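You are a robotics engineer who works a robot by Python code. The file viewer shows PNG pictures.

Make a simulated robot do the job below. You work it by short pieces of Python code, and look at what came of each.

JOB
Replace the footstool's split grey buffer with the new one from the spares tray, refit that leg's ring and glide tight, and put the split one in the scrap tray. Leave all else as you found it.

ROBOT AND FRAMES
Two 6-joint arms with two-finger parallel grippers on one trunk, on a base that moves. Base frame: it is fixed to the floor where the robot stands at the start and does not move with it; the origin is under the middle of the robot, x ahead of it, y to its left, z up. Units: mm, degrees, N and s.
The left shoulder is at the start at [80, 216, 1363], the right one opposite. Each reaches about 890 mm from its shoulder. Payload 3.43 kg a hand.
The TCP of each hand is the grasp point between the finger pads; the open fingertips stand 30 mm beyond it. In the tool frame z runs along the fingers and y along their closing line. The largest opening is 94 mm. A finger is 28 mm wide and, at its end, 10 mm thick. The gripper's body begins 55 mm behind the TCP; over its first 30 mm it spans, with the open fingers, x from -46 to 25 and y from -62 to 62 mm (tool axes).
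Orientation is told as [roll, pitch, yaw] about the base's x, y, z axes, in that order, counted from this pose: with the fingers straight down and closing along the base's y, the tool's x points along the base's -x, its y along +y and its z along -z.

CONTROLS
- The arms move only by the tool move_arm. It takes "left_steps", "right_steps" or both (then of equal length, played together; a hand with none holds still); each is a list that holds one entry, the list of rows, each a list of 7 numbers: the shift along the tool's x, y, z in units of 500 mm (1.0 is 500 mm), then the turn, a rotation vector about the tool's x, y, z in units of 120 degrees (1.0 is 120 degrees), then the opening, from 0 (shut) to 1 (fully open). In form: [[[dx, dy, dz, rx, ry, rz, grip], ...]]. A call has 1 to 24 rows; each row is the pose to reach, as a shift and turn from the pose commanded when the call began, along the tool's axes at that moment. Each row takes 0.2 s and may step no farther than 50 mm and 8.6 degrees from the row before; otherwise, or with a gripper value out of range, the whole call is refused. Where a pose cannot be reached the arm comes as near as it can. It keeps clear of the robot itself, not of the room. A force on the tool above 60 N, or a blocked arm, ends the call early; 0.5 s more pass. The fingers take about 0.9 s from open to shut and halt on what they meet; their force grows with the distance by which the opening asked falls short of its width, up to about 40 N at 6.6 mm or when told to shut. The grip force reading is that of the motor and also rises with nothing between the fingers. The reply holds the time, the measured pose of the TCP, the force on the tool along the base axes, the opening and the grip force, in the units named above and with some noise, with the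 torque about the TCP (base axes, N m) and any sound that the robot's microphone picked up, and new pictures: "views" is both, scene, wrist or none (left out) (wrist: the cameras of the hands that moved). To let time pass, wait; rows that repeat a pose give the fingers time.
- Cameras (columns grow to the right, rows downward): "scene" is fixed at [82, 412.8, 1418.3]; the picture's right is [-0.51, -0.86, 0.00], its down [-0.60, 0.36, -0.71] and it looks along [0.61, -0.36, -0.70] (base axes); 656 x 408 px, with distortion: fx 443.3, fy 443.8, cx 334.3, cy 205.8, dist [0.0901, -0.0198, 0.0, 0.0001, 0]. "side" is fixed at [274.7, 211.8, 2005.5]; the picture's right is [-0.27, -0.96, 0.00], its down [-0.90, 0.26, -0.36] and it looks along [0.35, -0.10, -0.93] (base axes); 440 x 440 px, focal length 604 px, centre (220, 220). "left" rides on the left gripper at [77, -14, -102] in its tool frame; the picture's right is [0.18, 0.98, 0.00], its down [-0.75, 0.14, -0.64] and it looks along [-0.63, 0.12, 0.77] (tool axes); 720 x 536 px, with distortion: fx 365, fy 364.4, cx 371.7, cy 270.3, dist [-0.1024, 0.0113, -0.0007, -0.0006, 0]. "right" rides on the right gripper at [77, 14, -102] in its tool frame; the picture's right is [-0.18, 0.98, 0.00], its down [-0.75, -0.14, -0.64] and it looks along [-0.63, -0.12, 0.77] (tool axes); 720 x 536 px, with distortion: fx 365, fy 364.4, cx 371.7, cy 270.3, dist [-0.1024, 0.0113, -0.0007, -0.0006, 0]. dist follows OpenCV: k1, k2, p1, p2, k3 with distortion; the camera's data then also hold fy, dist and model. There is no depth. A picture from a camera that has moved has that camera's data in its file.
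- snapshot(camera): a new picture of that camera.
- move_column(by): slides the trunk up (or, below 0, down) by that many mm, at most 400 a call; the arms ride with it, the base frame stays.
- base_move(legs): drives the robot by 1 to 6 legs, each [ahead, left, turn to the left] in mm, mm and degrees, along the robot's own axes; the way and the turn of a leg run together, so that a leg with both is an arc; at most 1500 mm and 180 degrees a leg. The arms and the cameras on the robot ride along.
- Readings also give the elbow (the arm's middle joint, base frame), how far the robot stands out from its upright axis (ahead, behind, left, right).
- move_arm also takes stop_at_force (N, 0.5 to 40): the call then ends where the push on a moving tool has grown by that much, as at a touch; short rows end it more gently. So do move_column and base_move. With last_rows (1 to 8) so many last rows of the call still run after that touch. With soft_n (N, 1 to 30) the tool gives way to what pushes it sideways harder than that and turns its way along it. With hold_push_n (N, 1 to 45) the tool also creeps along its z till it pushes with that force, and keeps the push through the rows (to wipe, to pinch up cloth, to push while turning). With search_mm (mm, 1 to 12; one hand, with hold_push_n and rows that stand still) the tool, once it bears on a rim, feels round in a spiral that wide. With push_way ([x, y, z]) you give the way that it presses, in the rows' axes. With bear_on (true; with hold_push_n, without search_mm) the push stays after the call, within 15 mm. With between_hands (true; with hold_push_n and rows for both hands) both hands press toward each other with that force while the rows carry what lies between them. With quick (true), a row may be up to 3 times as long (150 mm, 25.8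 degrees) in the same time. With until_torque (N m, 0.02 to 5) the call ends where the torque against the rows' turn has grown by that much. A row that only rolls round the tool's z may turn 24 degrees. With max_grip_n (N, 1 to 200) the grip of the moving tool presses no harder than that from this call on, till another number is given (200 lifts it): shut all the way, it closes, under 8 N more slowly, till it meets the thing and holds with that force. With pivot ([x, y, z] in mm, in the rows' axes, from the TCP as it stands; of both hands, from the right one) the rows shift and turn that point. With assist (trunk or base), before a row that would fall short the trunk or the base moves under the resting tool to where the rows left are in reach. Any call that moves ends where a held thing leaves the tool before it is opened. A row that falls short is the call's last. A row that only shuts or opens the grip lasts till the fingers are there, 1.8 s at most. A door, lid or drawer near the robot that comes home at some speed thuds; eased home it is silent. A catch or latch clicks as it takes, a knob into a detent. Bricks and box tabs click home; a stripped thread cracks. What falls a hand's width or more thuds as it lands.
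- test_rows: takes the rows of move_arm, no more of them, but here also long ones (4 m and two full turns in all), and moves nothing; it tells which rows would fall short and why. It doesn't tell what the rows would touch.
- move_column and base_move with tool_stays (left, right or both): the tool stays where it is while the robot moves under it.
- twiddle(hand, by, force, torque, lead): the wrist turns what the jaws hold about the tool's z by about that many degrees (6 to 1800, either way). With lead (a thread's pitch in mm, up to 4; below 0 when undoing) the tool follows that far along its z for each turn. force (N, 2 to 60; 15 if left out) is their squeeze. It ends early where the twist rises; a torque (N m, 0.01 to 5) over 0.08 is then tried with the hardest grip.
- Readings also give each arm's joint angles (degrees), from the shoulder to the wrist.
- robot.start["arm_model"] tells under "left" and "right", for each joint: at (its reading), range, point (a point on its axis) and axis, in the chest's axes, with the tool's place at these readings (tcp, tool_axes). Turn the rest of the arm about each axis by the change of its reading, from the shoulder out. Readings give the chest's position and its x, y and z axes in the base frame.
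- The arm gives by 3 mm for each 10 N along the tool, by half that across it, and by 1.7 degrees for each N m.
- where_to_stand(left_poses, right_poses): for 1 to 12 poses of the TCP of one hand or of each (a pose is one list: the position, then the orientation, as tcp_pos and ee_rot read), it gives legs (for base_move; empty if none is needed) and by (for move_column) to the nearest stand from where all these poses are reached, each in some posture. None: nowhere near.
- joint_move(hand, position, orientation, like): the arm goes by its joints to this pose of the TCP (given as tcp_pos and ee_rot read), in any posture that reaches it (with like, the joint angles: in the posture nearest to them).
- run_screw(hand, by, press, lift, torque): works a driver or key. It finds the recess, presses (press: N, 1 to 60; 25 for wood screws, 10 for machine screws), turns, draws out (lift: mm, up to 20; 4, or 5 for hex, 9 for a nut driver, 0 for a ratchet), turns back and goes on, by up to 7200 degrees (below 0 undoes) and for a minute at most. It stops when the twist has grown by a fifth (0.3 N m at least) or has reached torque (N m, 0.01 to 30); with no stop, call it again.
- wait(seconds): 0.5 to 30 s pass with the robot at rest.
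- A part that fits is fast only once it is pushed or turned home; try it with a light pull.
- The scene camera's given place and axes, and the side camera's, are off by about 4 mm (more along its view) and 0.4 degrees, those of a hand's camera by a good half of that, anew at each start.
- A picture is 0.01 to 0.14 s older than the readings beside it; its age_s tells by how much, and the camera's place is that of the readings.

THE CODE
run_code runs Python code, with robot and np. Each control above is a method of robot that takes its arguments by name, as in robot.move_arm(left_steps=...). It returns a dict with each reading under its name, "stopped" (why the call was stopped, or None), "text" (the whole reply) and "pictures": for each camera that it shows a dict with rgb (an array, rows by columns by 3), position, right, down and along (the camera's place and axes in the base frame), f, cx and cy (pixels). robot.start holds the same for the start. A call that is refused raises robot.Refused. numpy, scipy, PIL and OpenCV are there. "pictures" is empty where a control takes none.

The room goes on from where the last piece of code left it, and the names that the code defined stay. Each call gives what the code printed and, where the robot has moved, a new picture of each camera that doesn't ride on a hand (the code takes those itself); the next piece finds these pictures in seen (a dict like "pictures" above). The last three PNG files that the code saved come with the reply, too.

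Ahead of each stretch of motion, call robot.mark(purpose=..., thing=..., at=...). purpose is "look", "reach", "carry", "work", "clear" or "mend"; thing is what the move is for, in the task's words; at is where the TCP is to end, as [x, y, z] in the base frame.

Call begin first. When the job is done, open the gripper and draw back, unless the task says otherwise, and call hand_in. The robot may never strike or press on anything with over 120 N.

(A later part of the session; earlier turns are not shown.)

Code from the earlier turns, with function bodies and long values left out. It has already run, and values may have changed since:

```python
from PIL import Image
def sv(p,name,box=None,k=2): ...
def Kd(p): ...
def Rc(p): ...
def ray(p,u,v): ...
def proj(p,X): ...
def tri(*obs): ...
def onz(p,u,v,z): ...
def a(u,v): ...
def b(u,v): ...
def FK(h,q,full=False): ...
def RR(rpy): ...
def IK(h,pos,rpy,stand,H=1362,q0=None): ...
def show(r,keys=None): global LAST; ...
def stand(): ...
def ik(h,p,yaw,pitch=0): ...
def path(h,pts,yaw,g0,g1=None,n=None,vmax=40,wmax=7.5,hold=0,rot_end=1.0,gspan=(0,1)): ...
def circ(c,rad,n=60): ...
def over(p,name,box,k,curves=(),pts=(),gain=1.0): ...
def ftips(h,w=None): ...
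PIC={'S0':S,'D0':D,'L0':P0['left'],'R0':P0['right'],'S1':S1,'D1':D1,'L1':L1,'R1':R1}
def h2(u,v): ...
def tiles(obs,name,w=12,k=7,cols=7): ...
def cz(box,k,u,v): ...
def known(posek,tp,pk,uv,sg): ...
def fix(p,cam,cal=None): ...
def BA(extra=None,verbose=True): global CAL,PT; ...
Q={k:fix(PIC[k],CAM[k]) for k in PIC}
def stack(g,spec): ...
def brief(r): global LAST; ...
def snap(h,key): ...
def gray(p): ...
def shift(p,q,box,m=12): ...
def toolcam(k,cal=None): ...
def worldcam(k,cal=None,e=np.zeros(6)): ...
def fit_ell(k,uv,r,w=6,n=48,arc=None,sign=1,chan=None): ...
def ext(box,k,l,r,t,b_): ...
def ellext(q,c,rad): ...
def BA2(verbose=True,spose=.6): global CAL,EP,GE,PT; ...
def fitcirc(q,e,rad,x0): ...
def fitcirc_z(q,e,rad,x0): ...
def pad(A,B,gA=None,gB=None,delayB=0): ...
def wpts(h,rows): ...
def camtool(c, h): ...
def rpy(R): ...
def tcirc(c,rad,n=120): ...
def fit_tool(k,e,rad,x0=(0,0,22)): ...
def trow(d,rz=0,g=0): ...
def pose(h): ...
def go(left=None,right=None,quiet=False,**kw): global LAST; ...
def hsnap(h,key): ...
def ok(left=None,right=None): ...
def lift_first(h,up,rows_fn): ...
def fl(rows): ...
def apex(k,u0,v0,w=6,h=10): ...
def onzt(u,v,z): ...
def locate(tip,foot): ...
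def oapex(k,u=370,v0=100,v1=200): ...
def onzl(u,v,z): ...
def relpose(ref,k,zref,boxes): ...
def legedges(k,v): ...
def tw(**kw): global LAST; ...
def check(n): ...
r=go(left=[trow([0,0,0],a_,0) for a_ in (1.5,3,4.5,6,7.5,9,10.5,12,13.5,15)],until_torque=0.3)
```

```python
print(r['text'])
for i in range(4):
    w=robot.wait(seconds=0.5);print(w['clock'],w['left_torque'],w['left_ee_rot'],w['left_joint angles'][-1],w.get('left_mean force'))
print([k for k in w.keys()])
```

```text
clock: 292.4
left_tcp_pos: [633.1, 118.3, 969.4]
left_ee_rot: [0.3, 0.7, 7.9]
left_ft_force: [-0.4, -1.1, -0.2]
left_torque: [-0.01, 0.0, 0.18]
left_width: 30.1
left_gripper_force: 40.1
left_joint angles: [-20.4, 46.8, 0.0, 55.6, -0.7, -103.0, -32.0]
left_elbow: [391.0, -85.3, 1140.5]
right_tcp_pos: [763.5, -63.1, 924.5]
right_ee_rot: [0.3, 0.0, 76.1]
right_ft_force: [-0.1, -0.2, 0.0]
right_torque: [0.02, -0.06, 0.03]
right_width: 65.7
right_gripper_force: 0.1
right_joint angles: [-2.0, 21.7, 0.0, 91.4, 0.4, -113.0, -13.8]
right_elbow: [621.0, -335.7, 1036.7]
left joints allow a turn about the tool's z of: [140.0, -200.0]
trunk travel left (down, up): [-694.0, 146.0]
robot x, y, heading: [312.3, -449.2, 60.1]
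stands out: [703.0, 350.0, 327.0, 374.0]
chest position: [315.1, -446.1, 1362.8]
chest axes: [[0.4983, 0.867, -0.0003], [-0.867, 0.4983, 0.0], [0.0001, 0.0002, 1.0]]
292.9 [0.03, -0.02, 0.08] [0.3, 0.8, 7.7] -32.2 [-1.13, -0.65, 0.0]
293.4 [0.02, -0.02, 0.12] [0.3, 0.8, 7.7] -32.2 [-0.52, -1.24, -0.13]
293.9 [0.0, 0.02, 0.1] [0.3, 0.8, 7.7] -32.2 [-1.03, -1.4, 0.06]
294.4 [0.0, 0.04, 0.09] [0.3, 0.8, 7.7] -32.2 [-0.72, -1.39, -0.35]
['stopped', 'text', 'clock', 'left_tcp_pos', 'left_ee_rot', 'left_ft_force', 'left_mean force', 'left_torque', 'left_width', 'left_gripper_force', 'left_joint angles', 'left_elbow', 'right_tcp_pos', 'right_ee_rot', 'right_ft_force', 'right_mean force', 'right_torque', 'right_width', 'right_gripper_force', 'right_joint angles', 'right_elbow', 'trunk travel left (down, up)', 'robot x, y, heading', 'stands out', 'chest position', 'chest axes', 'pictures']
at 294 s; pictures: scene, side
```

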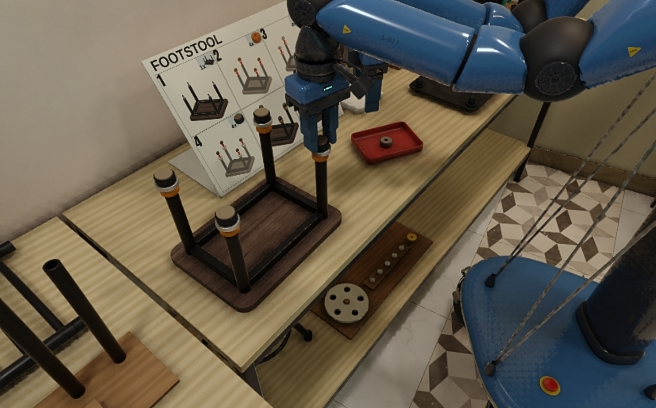

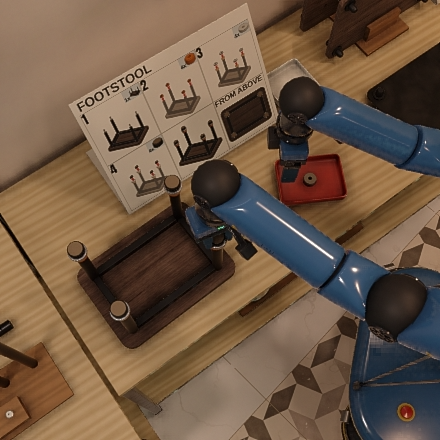

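```python
r=go(left=[trow([0,0,0],a_,0) for a_ in np.arange(2,41,2.)],until_torque=0.42)
check(35)
Image.fromarray(np.hstack([over(toolcam(k),None,(300,100,450,270),4.5,gain=1.7) for k in('L34','L35')])).save('a.png')
```

```text
left cmd [633.1 118.3 969.4] [0.2 0.6 6.2]
clock: 295.3
left_tcp_pos: [633.1, 118.3, 969.4]
left_ee_rot: [0.2, 0.6, 6.2]
left_ft_force: [-1.8, -1.8, 0.4]
left_torque: [0.05, 0.04, -0.13]
left_width: 30.1
left_gripper_force: 40.1
left_joint angles: [-20.4, 46.8, 0.0, 55.7, -0.5, -102.9, -33.7]
stopped in row 3 (left hand): the torque grew by the amount asked; the commanded pose is now the measured one
[633.5 118.8 969.7]
[0.35 0.12 0.94]
[0.67 0.01 0.93]
at 295 s; pictures: scene, side, b.png, a.png
```

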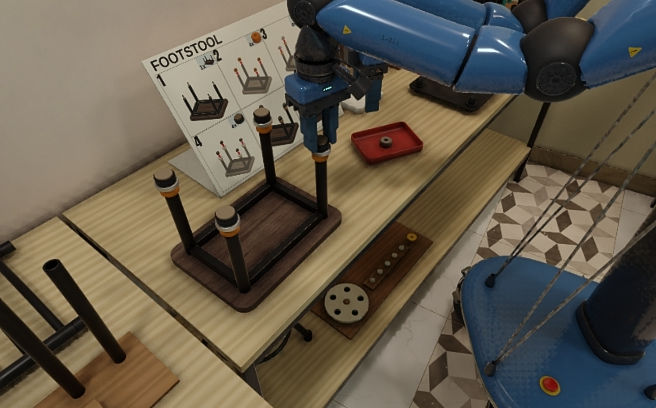

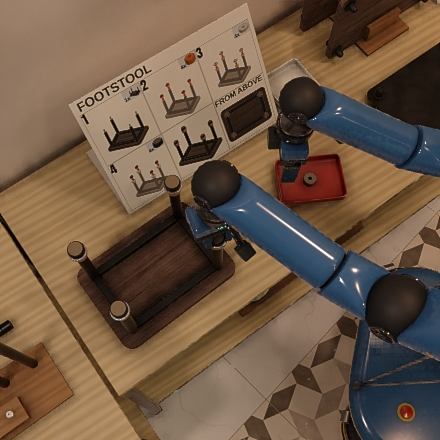

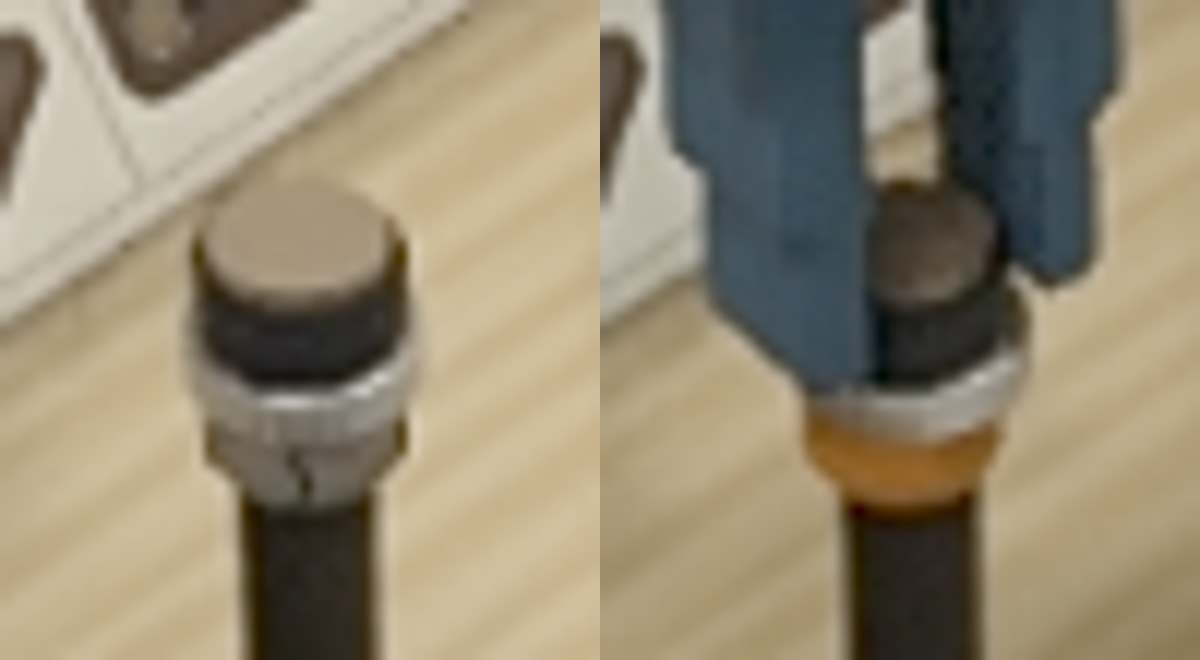

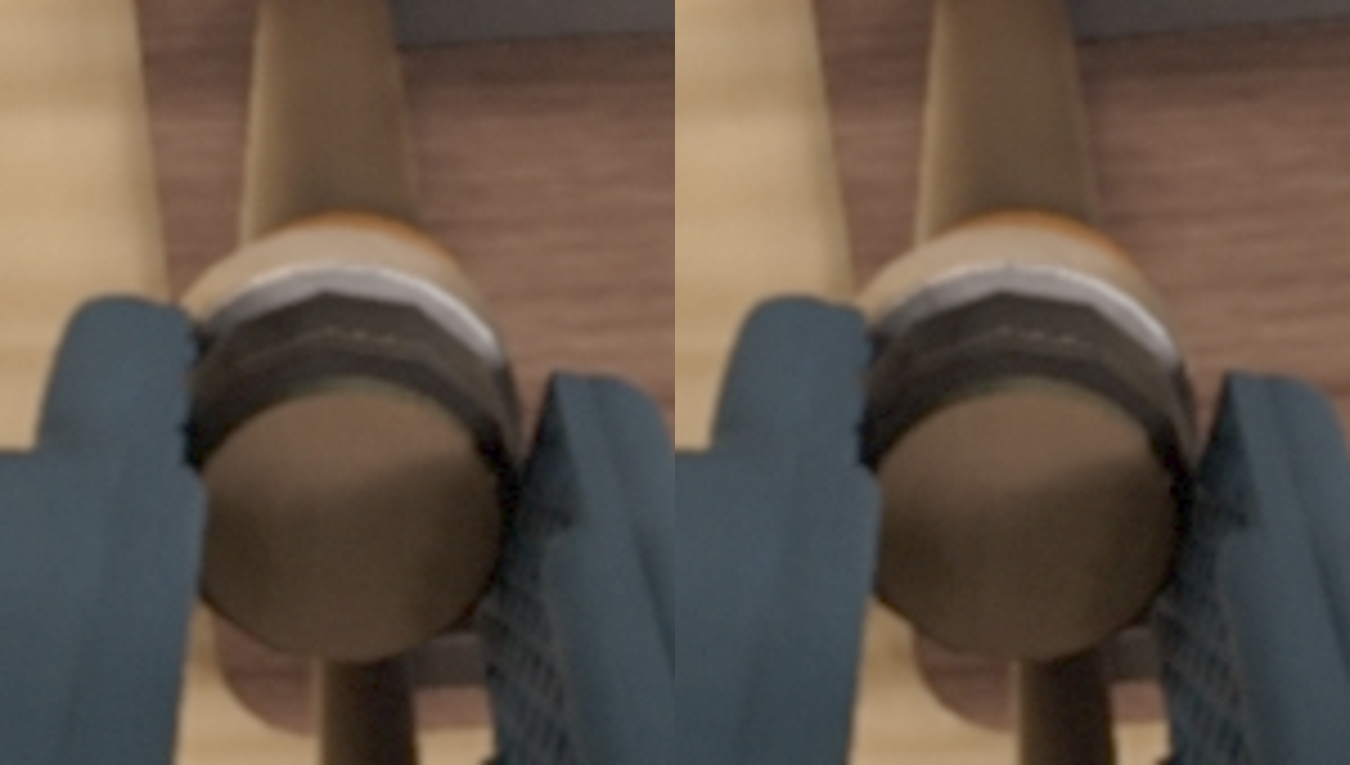

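```python
robot.mark(purpose='clear',thing='glide',at=[450,50,908])
go(left=[trow([0,0,0],0,.6)])
Lrows=path('left',[(610,114,982),(570,98,972),(510,72,938),(450,50,908)],20,.6,1.0,vmax=40)
Rrows=[trow([0,0,0],0,min(1,.7+.3*(i+1)/4)) for i in range(len(Lrows))]
print(wpts('left',Lrows).round(0))
if ok(left=Lrows,right=Rrows):
    r=go(left=Lrows,right=Rrows)
    snap('scene','S36');snap('side','D36')
    Image.fromarray(np.vstack([over(Q[k],None,(140,65,440,240),4,gain=1.3) for k in('S0','S36')])).save('a.png')
    Image.fromarray(np.hstack([over(Q[k],None,bx,14,gain=1.6) for k,bx in(('S0',(300,125,340,175)),('S36',(300,125,340,175)))]+[over(Q['S36'],None,(243,98,283,148),14,gain=1.6)])).save('b.png')
    for n,bx in [('leg',(65,238,90,265)),('leg',(106,298,132,325)),('leg',(160,172,186,198)),('card',(80,85,130,125))]: print(n,np.round(shift(PIC['D0'],PIC['D36'],bx),2))
    for n,bx in [('red',(348,128,375,165)),('white',(362,85,386,108)),('card',(150,40,220,75))]: print(n,np.round(shift(PIC['S0'],PIC['S36'],bx),2))
```

```text
left cmd [633.1 118.3 969.4] [0.2 0.6 6.2]
clock: 296.0
left_tcp_pos: [633.4, 118.7, 969.0]
left_ee_rot: [0.1, 0.6, 6.7]
left_ft_force: [0.2, -0.3, 0.0]
left_mean force: [-0.61, -0.63, 0.12]
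left_torque: [0.03, 0.01, 0.01]
left_width: 56.1
left_gripper_force: 0.1
left_joint angles: [-20.4, 46.8, 0.0, 55.6, -0.6, -102.8, -33.2]
[[617. 116. 980.]
 [581. 103. 976.]
 [548.  88. 961.]
 [517.  75. 942.]
 [484.  62. 924.]
 [461.  54. 913.]
 [450.  50. 908.]]
left cmd [450.  50. 908.] [ 0.  0. 20.]
right cmd [765. -65. 926.] [ 0.  0. 76.]
clock: 297.9
left_tcp_pos: [449.8, 50.2, 908.2]
left_ee_rot: [-0.1, 0.1, 20.8]
left_ft_force: [0.1, -0.1, 0.2]
left_torque: [0.0, 0.0, -0.02]
left_width: 92.1
left_gripper_force: 0.0
left_joint angles: [-11.5, 13.6, 0.0, 100.1, 0.1, -113.9, -27.9]
right_tcp_pos: [763.8, -63.4, 924.3]
right_ee_rot: [0.3, -0.1, 76.0]
right_ft_force: [-0.3, -0.1, 0.8]
right_torque: [0.0, 0.01, -0.03]
right_width: 93.9
right_gripper_force: 0.0
right_joint angles: [-1.9, 21.7, 0.0, 91.4, 0.5, -113.1, -13.8]
leg [0.34 0.13 0.94]
leg [0.71 0.03 0.93]
leg [ 0.07 -0.1   0.96]
card [-0.01  0.    1.  ]
red [ 0.06 -0.06  0.99]
white [-3.1  -0.83  0.57]
card [0. 0. 1.]
at 298 s; pictures: scene, side, a.png, b.png
```

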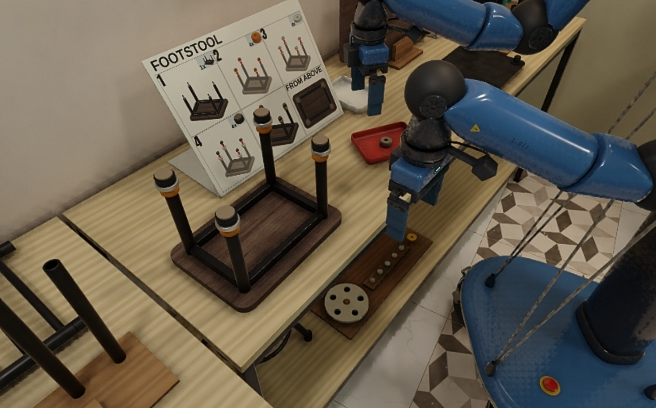

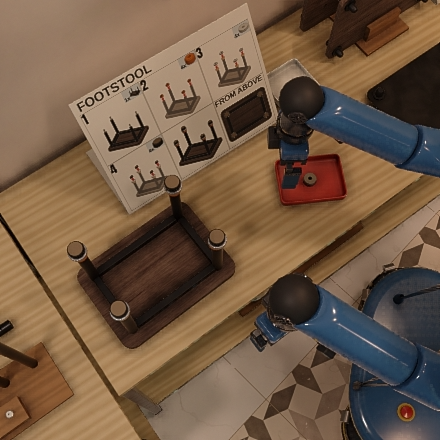

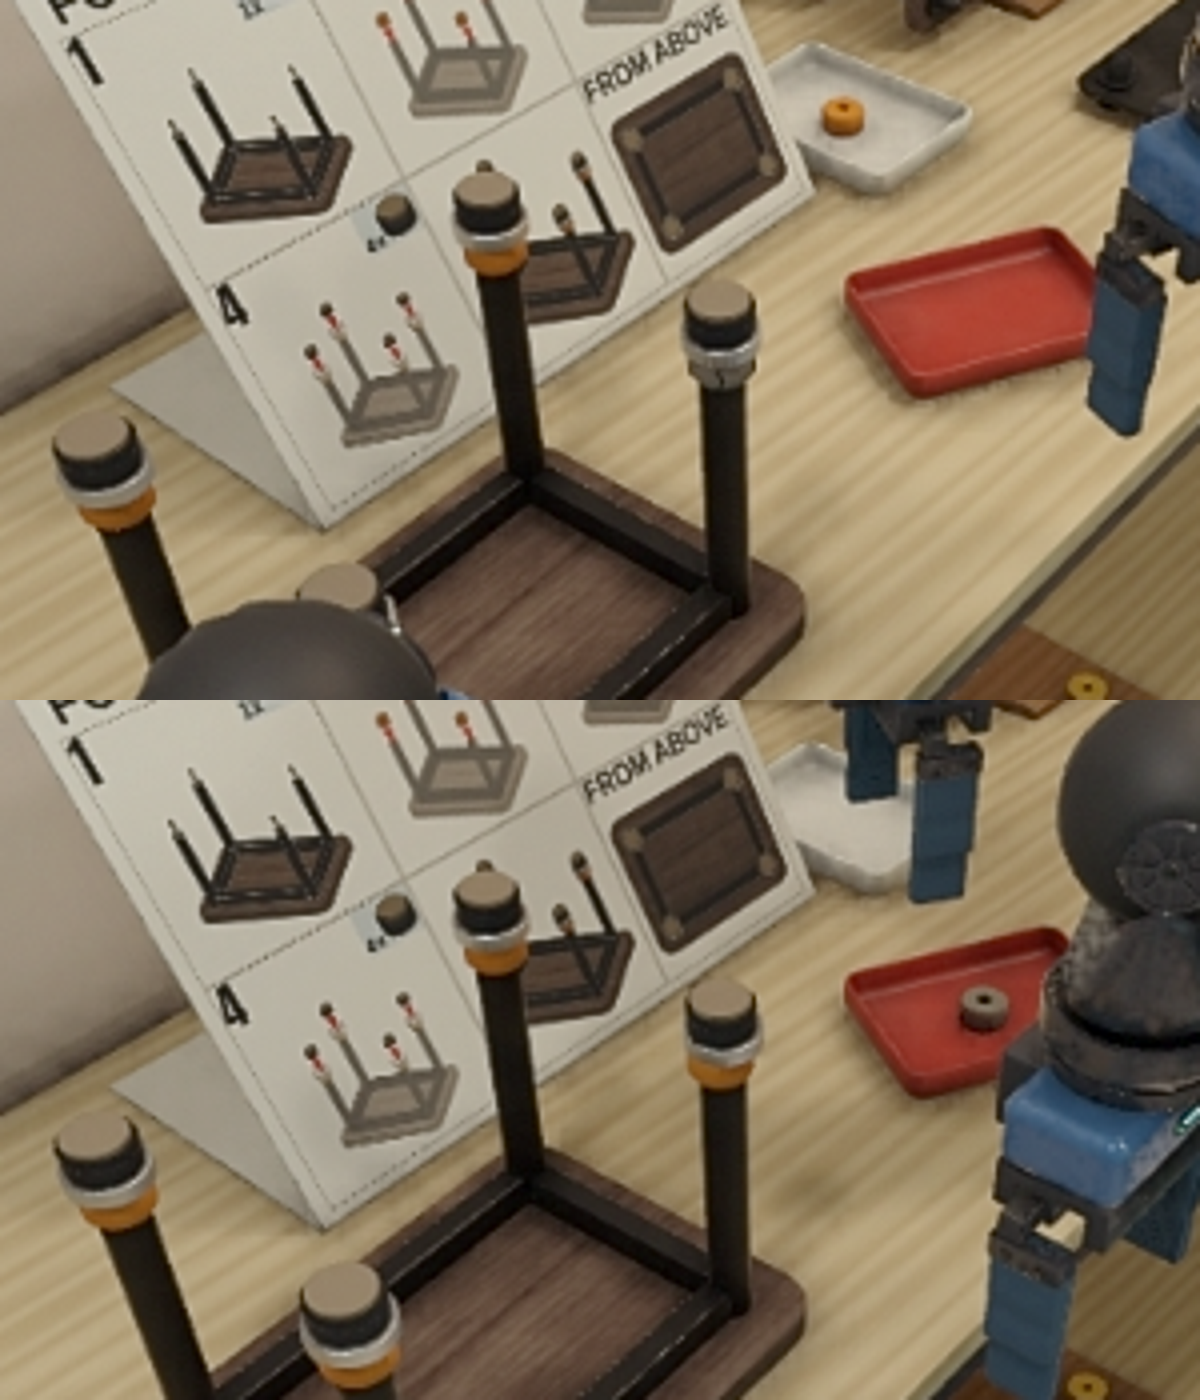

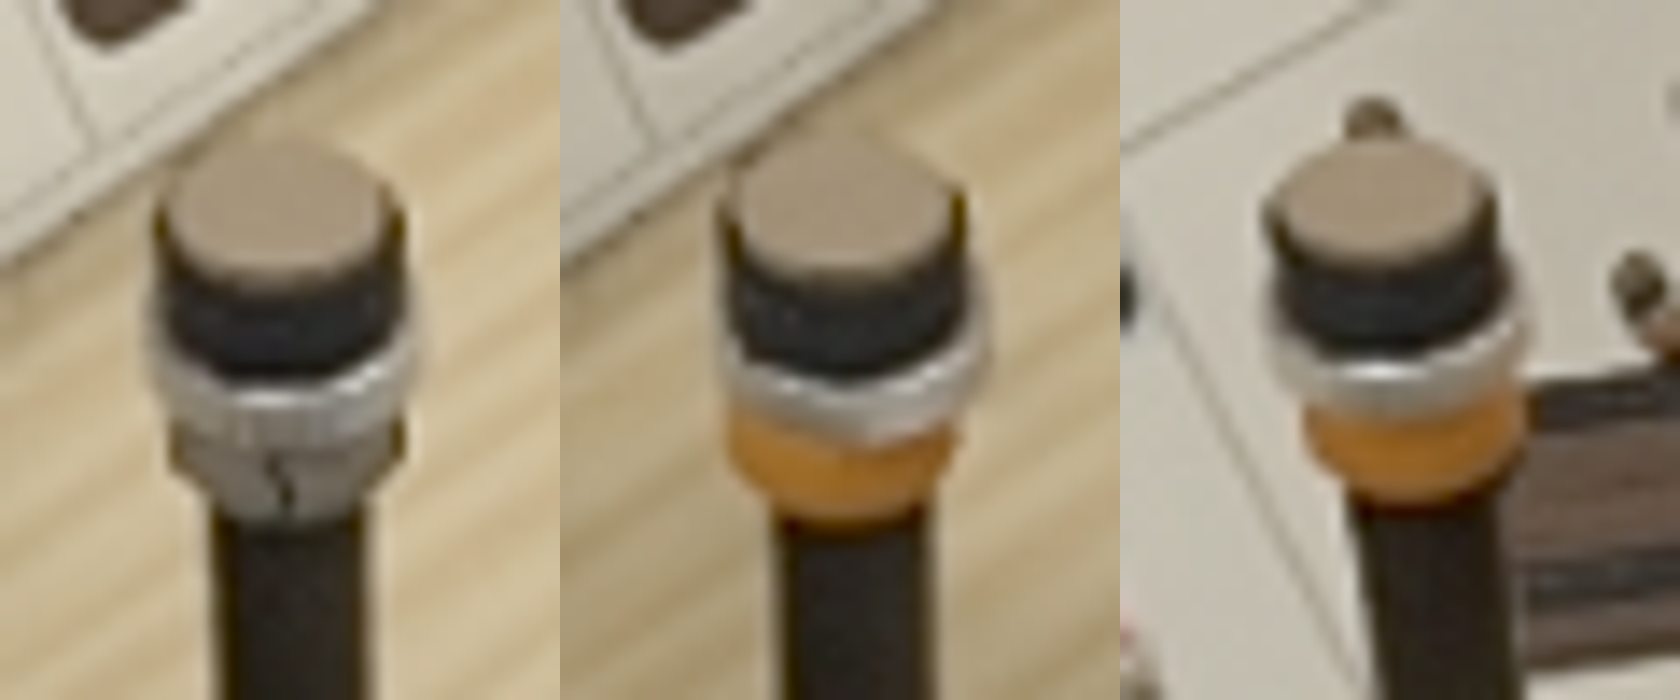

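Request:
hand_in()

```text
Handed in.
```

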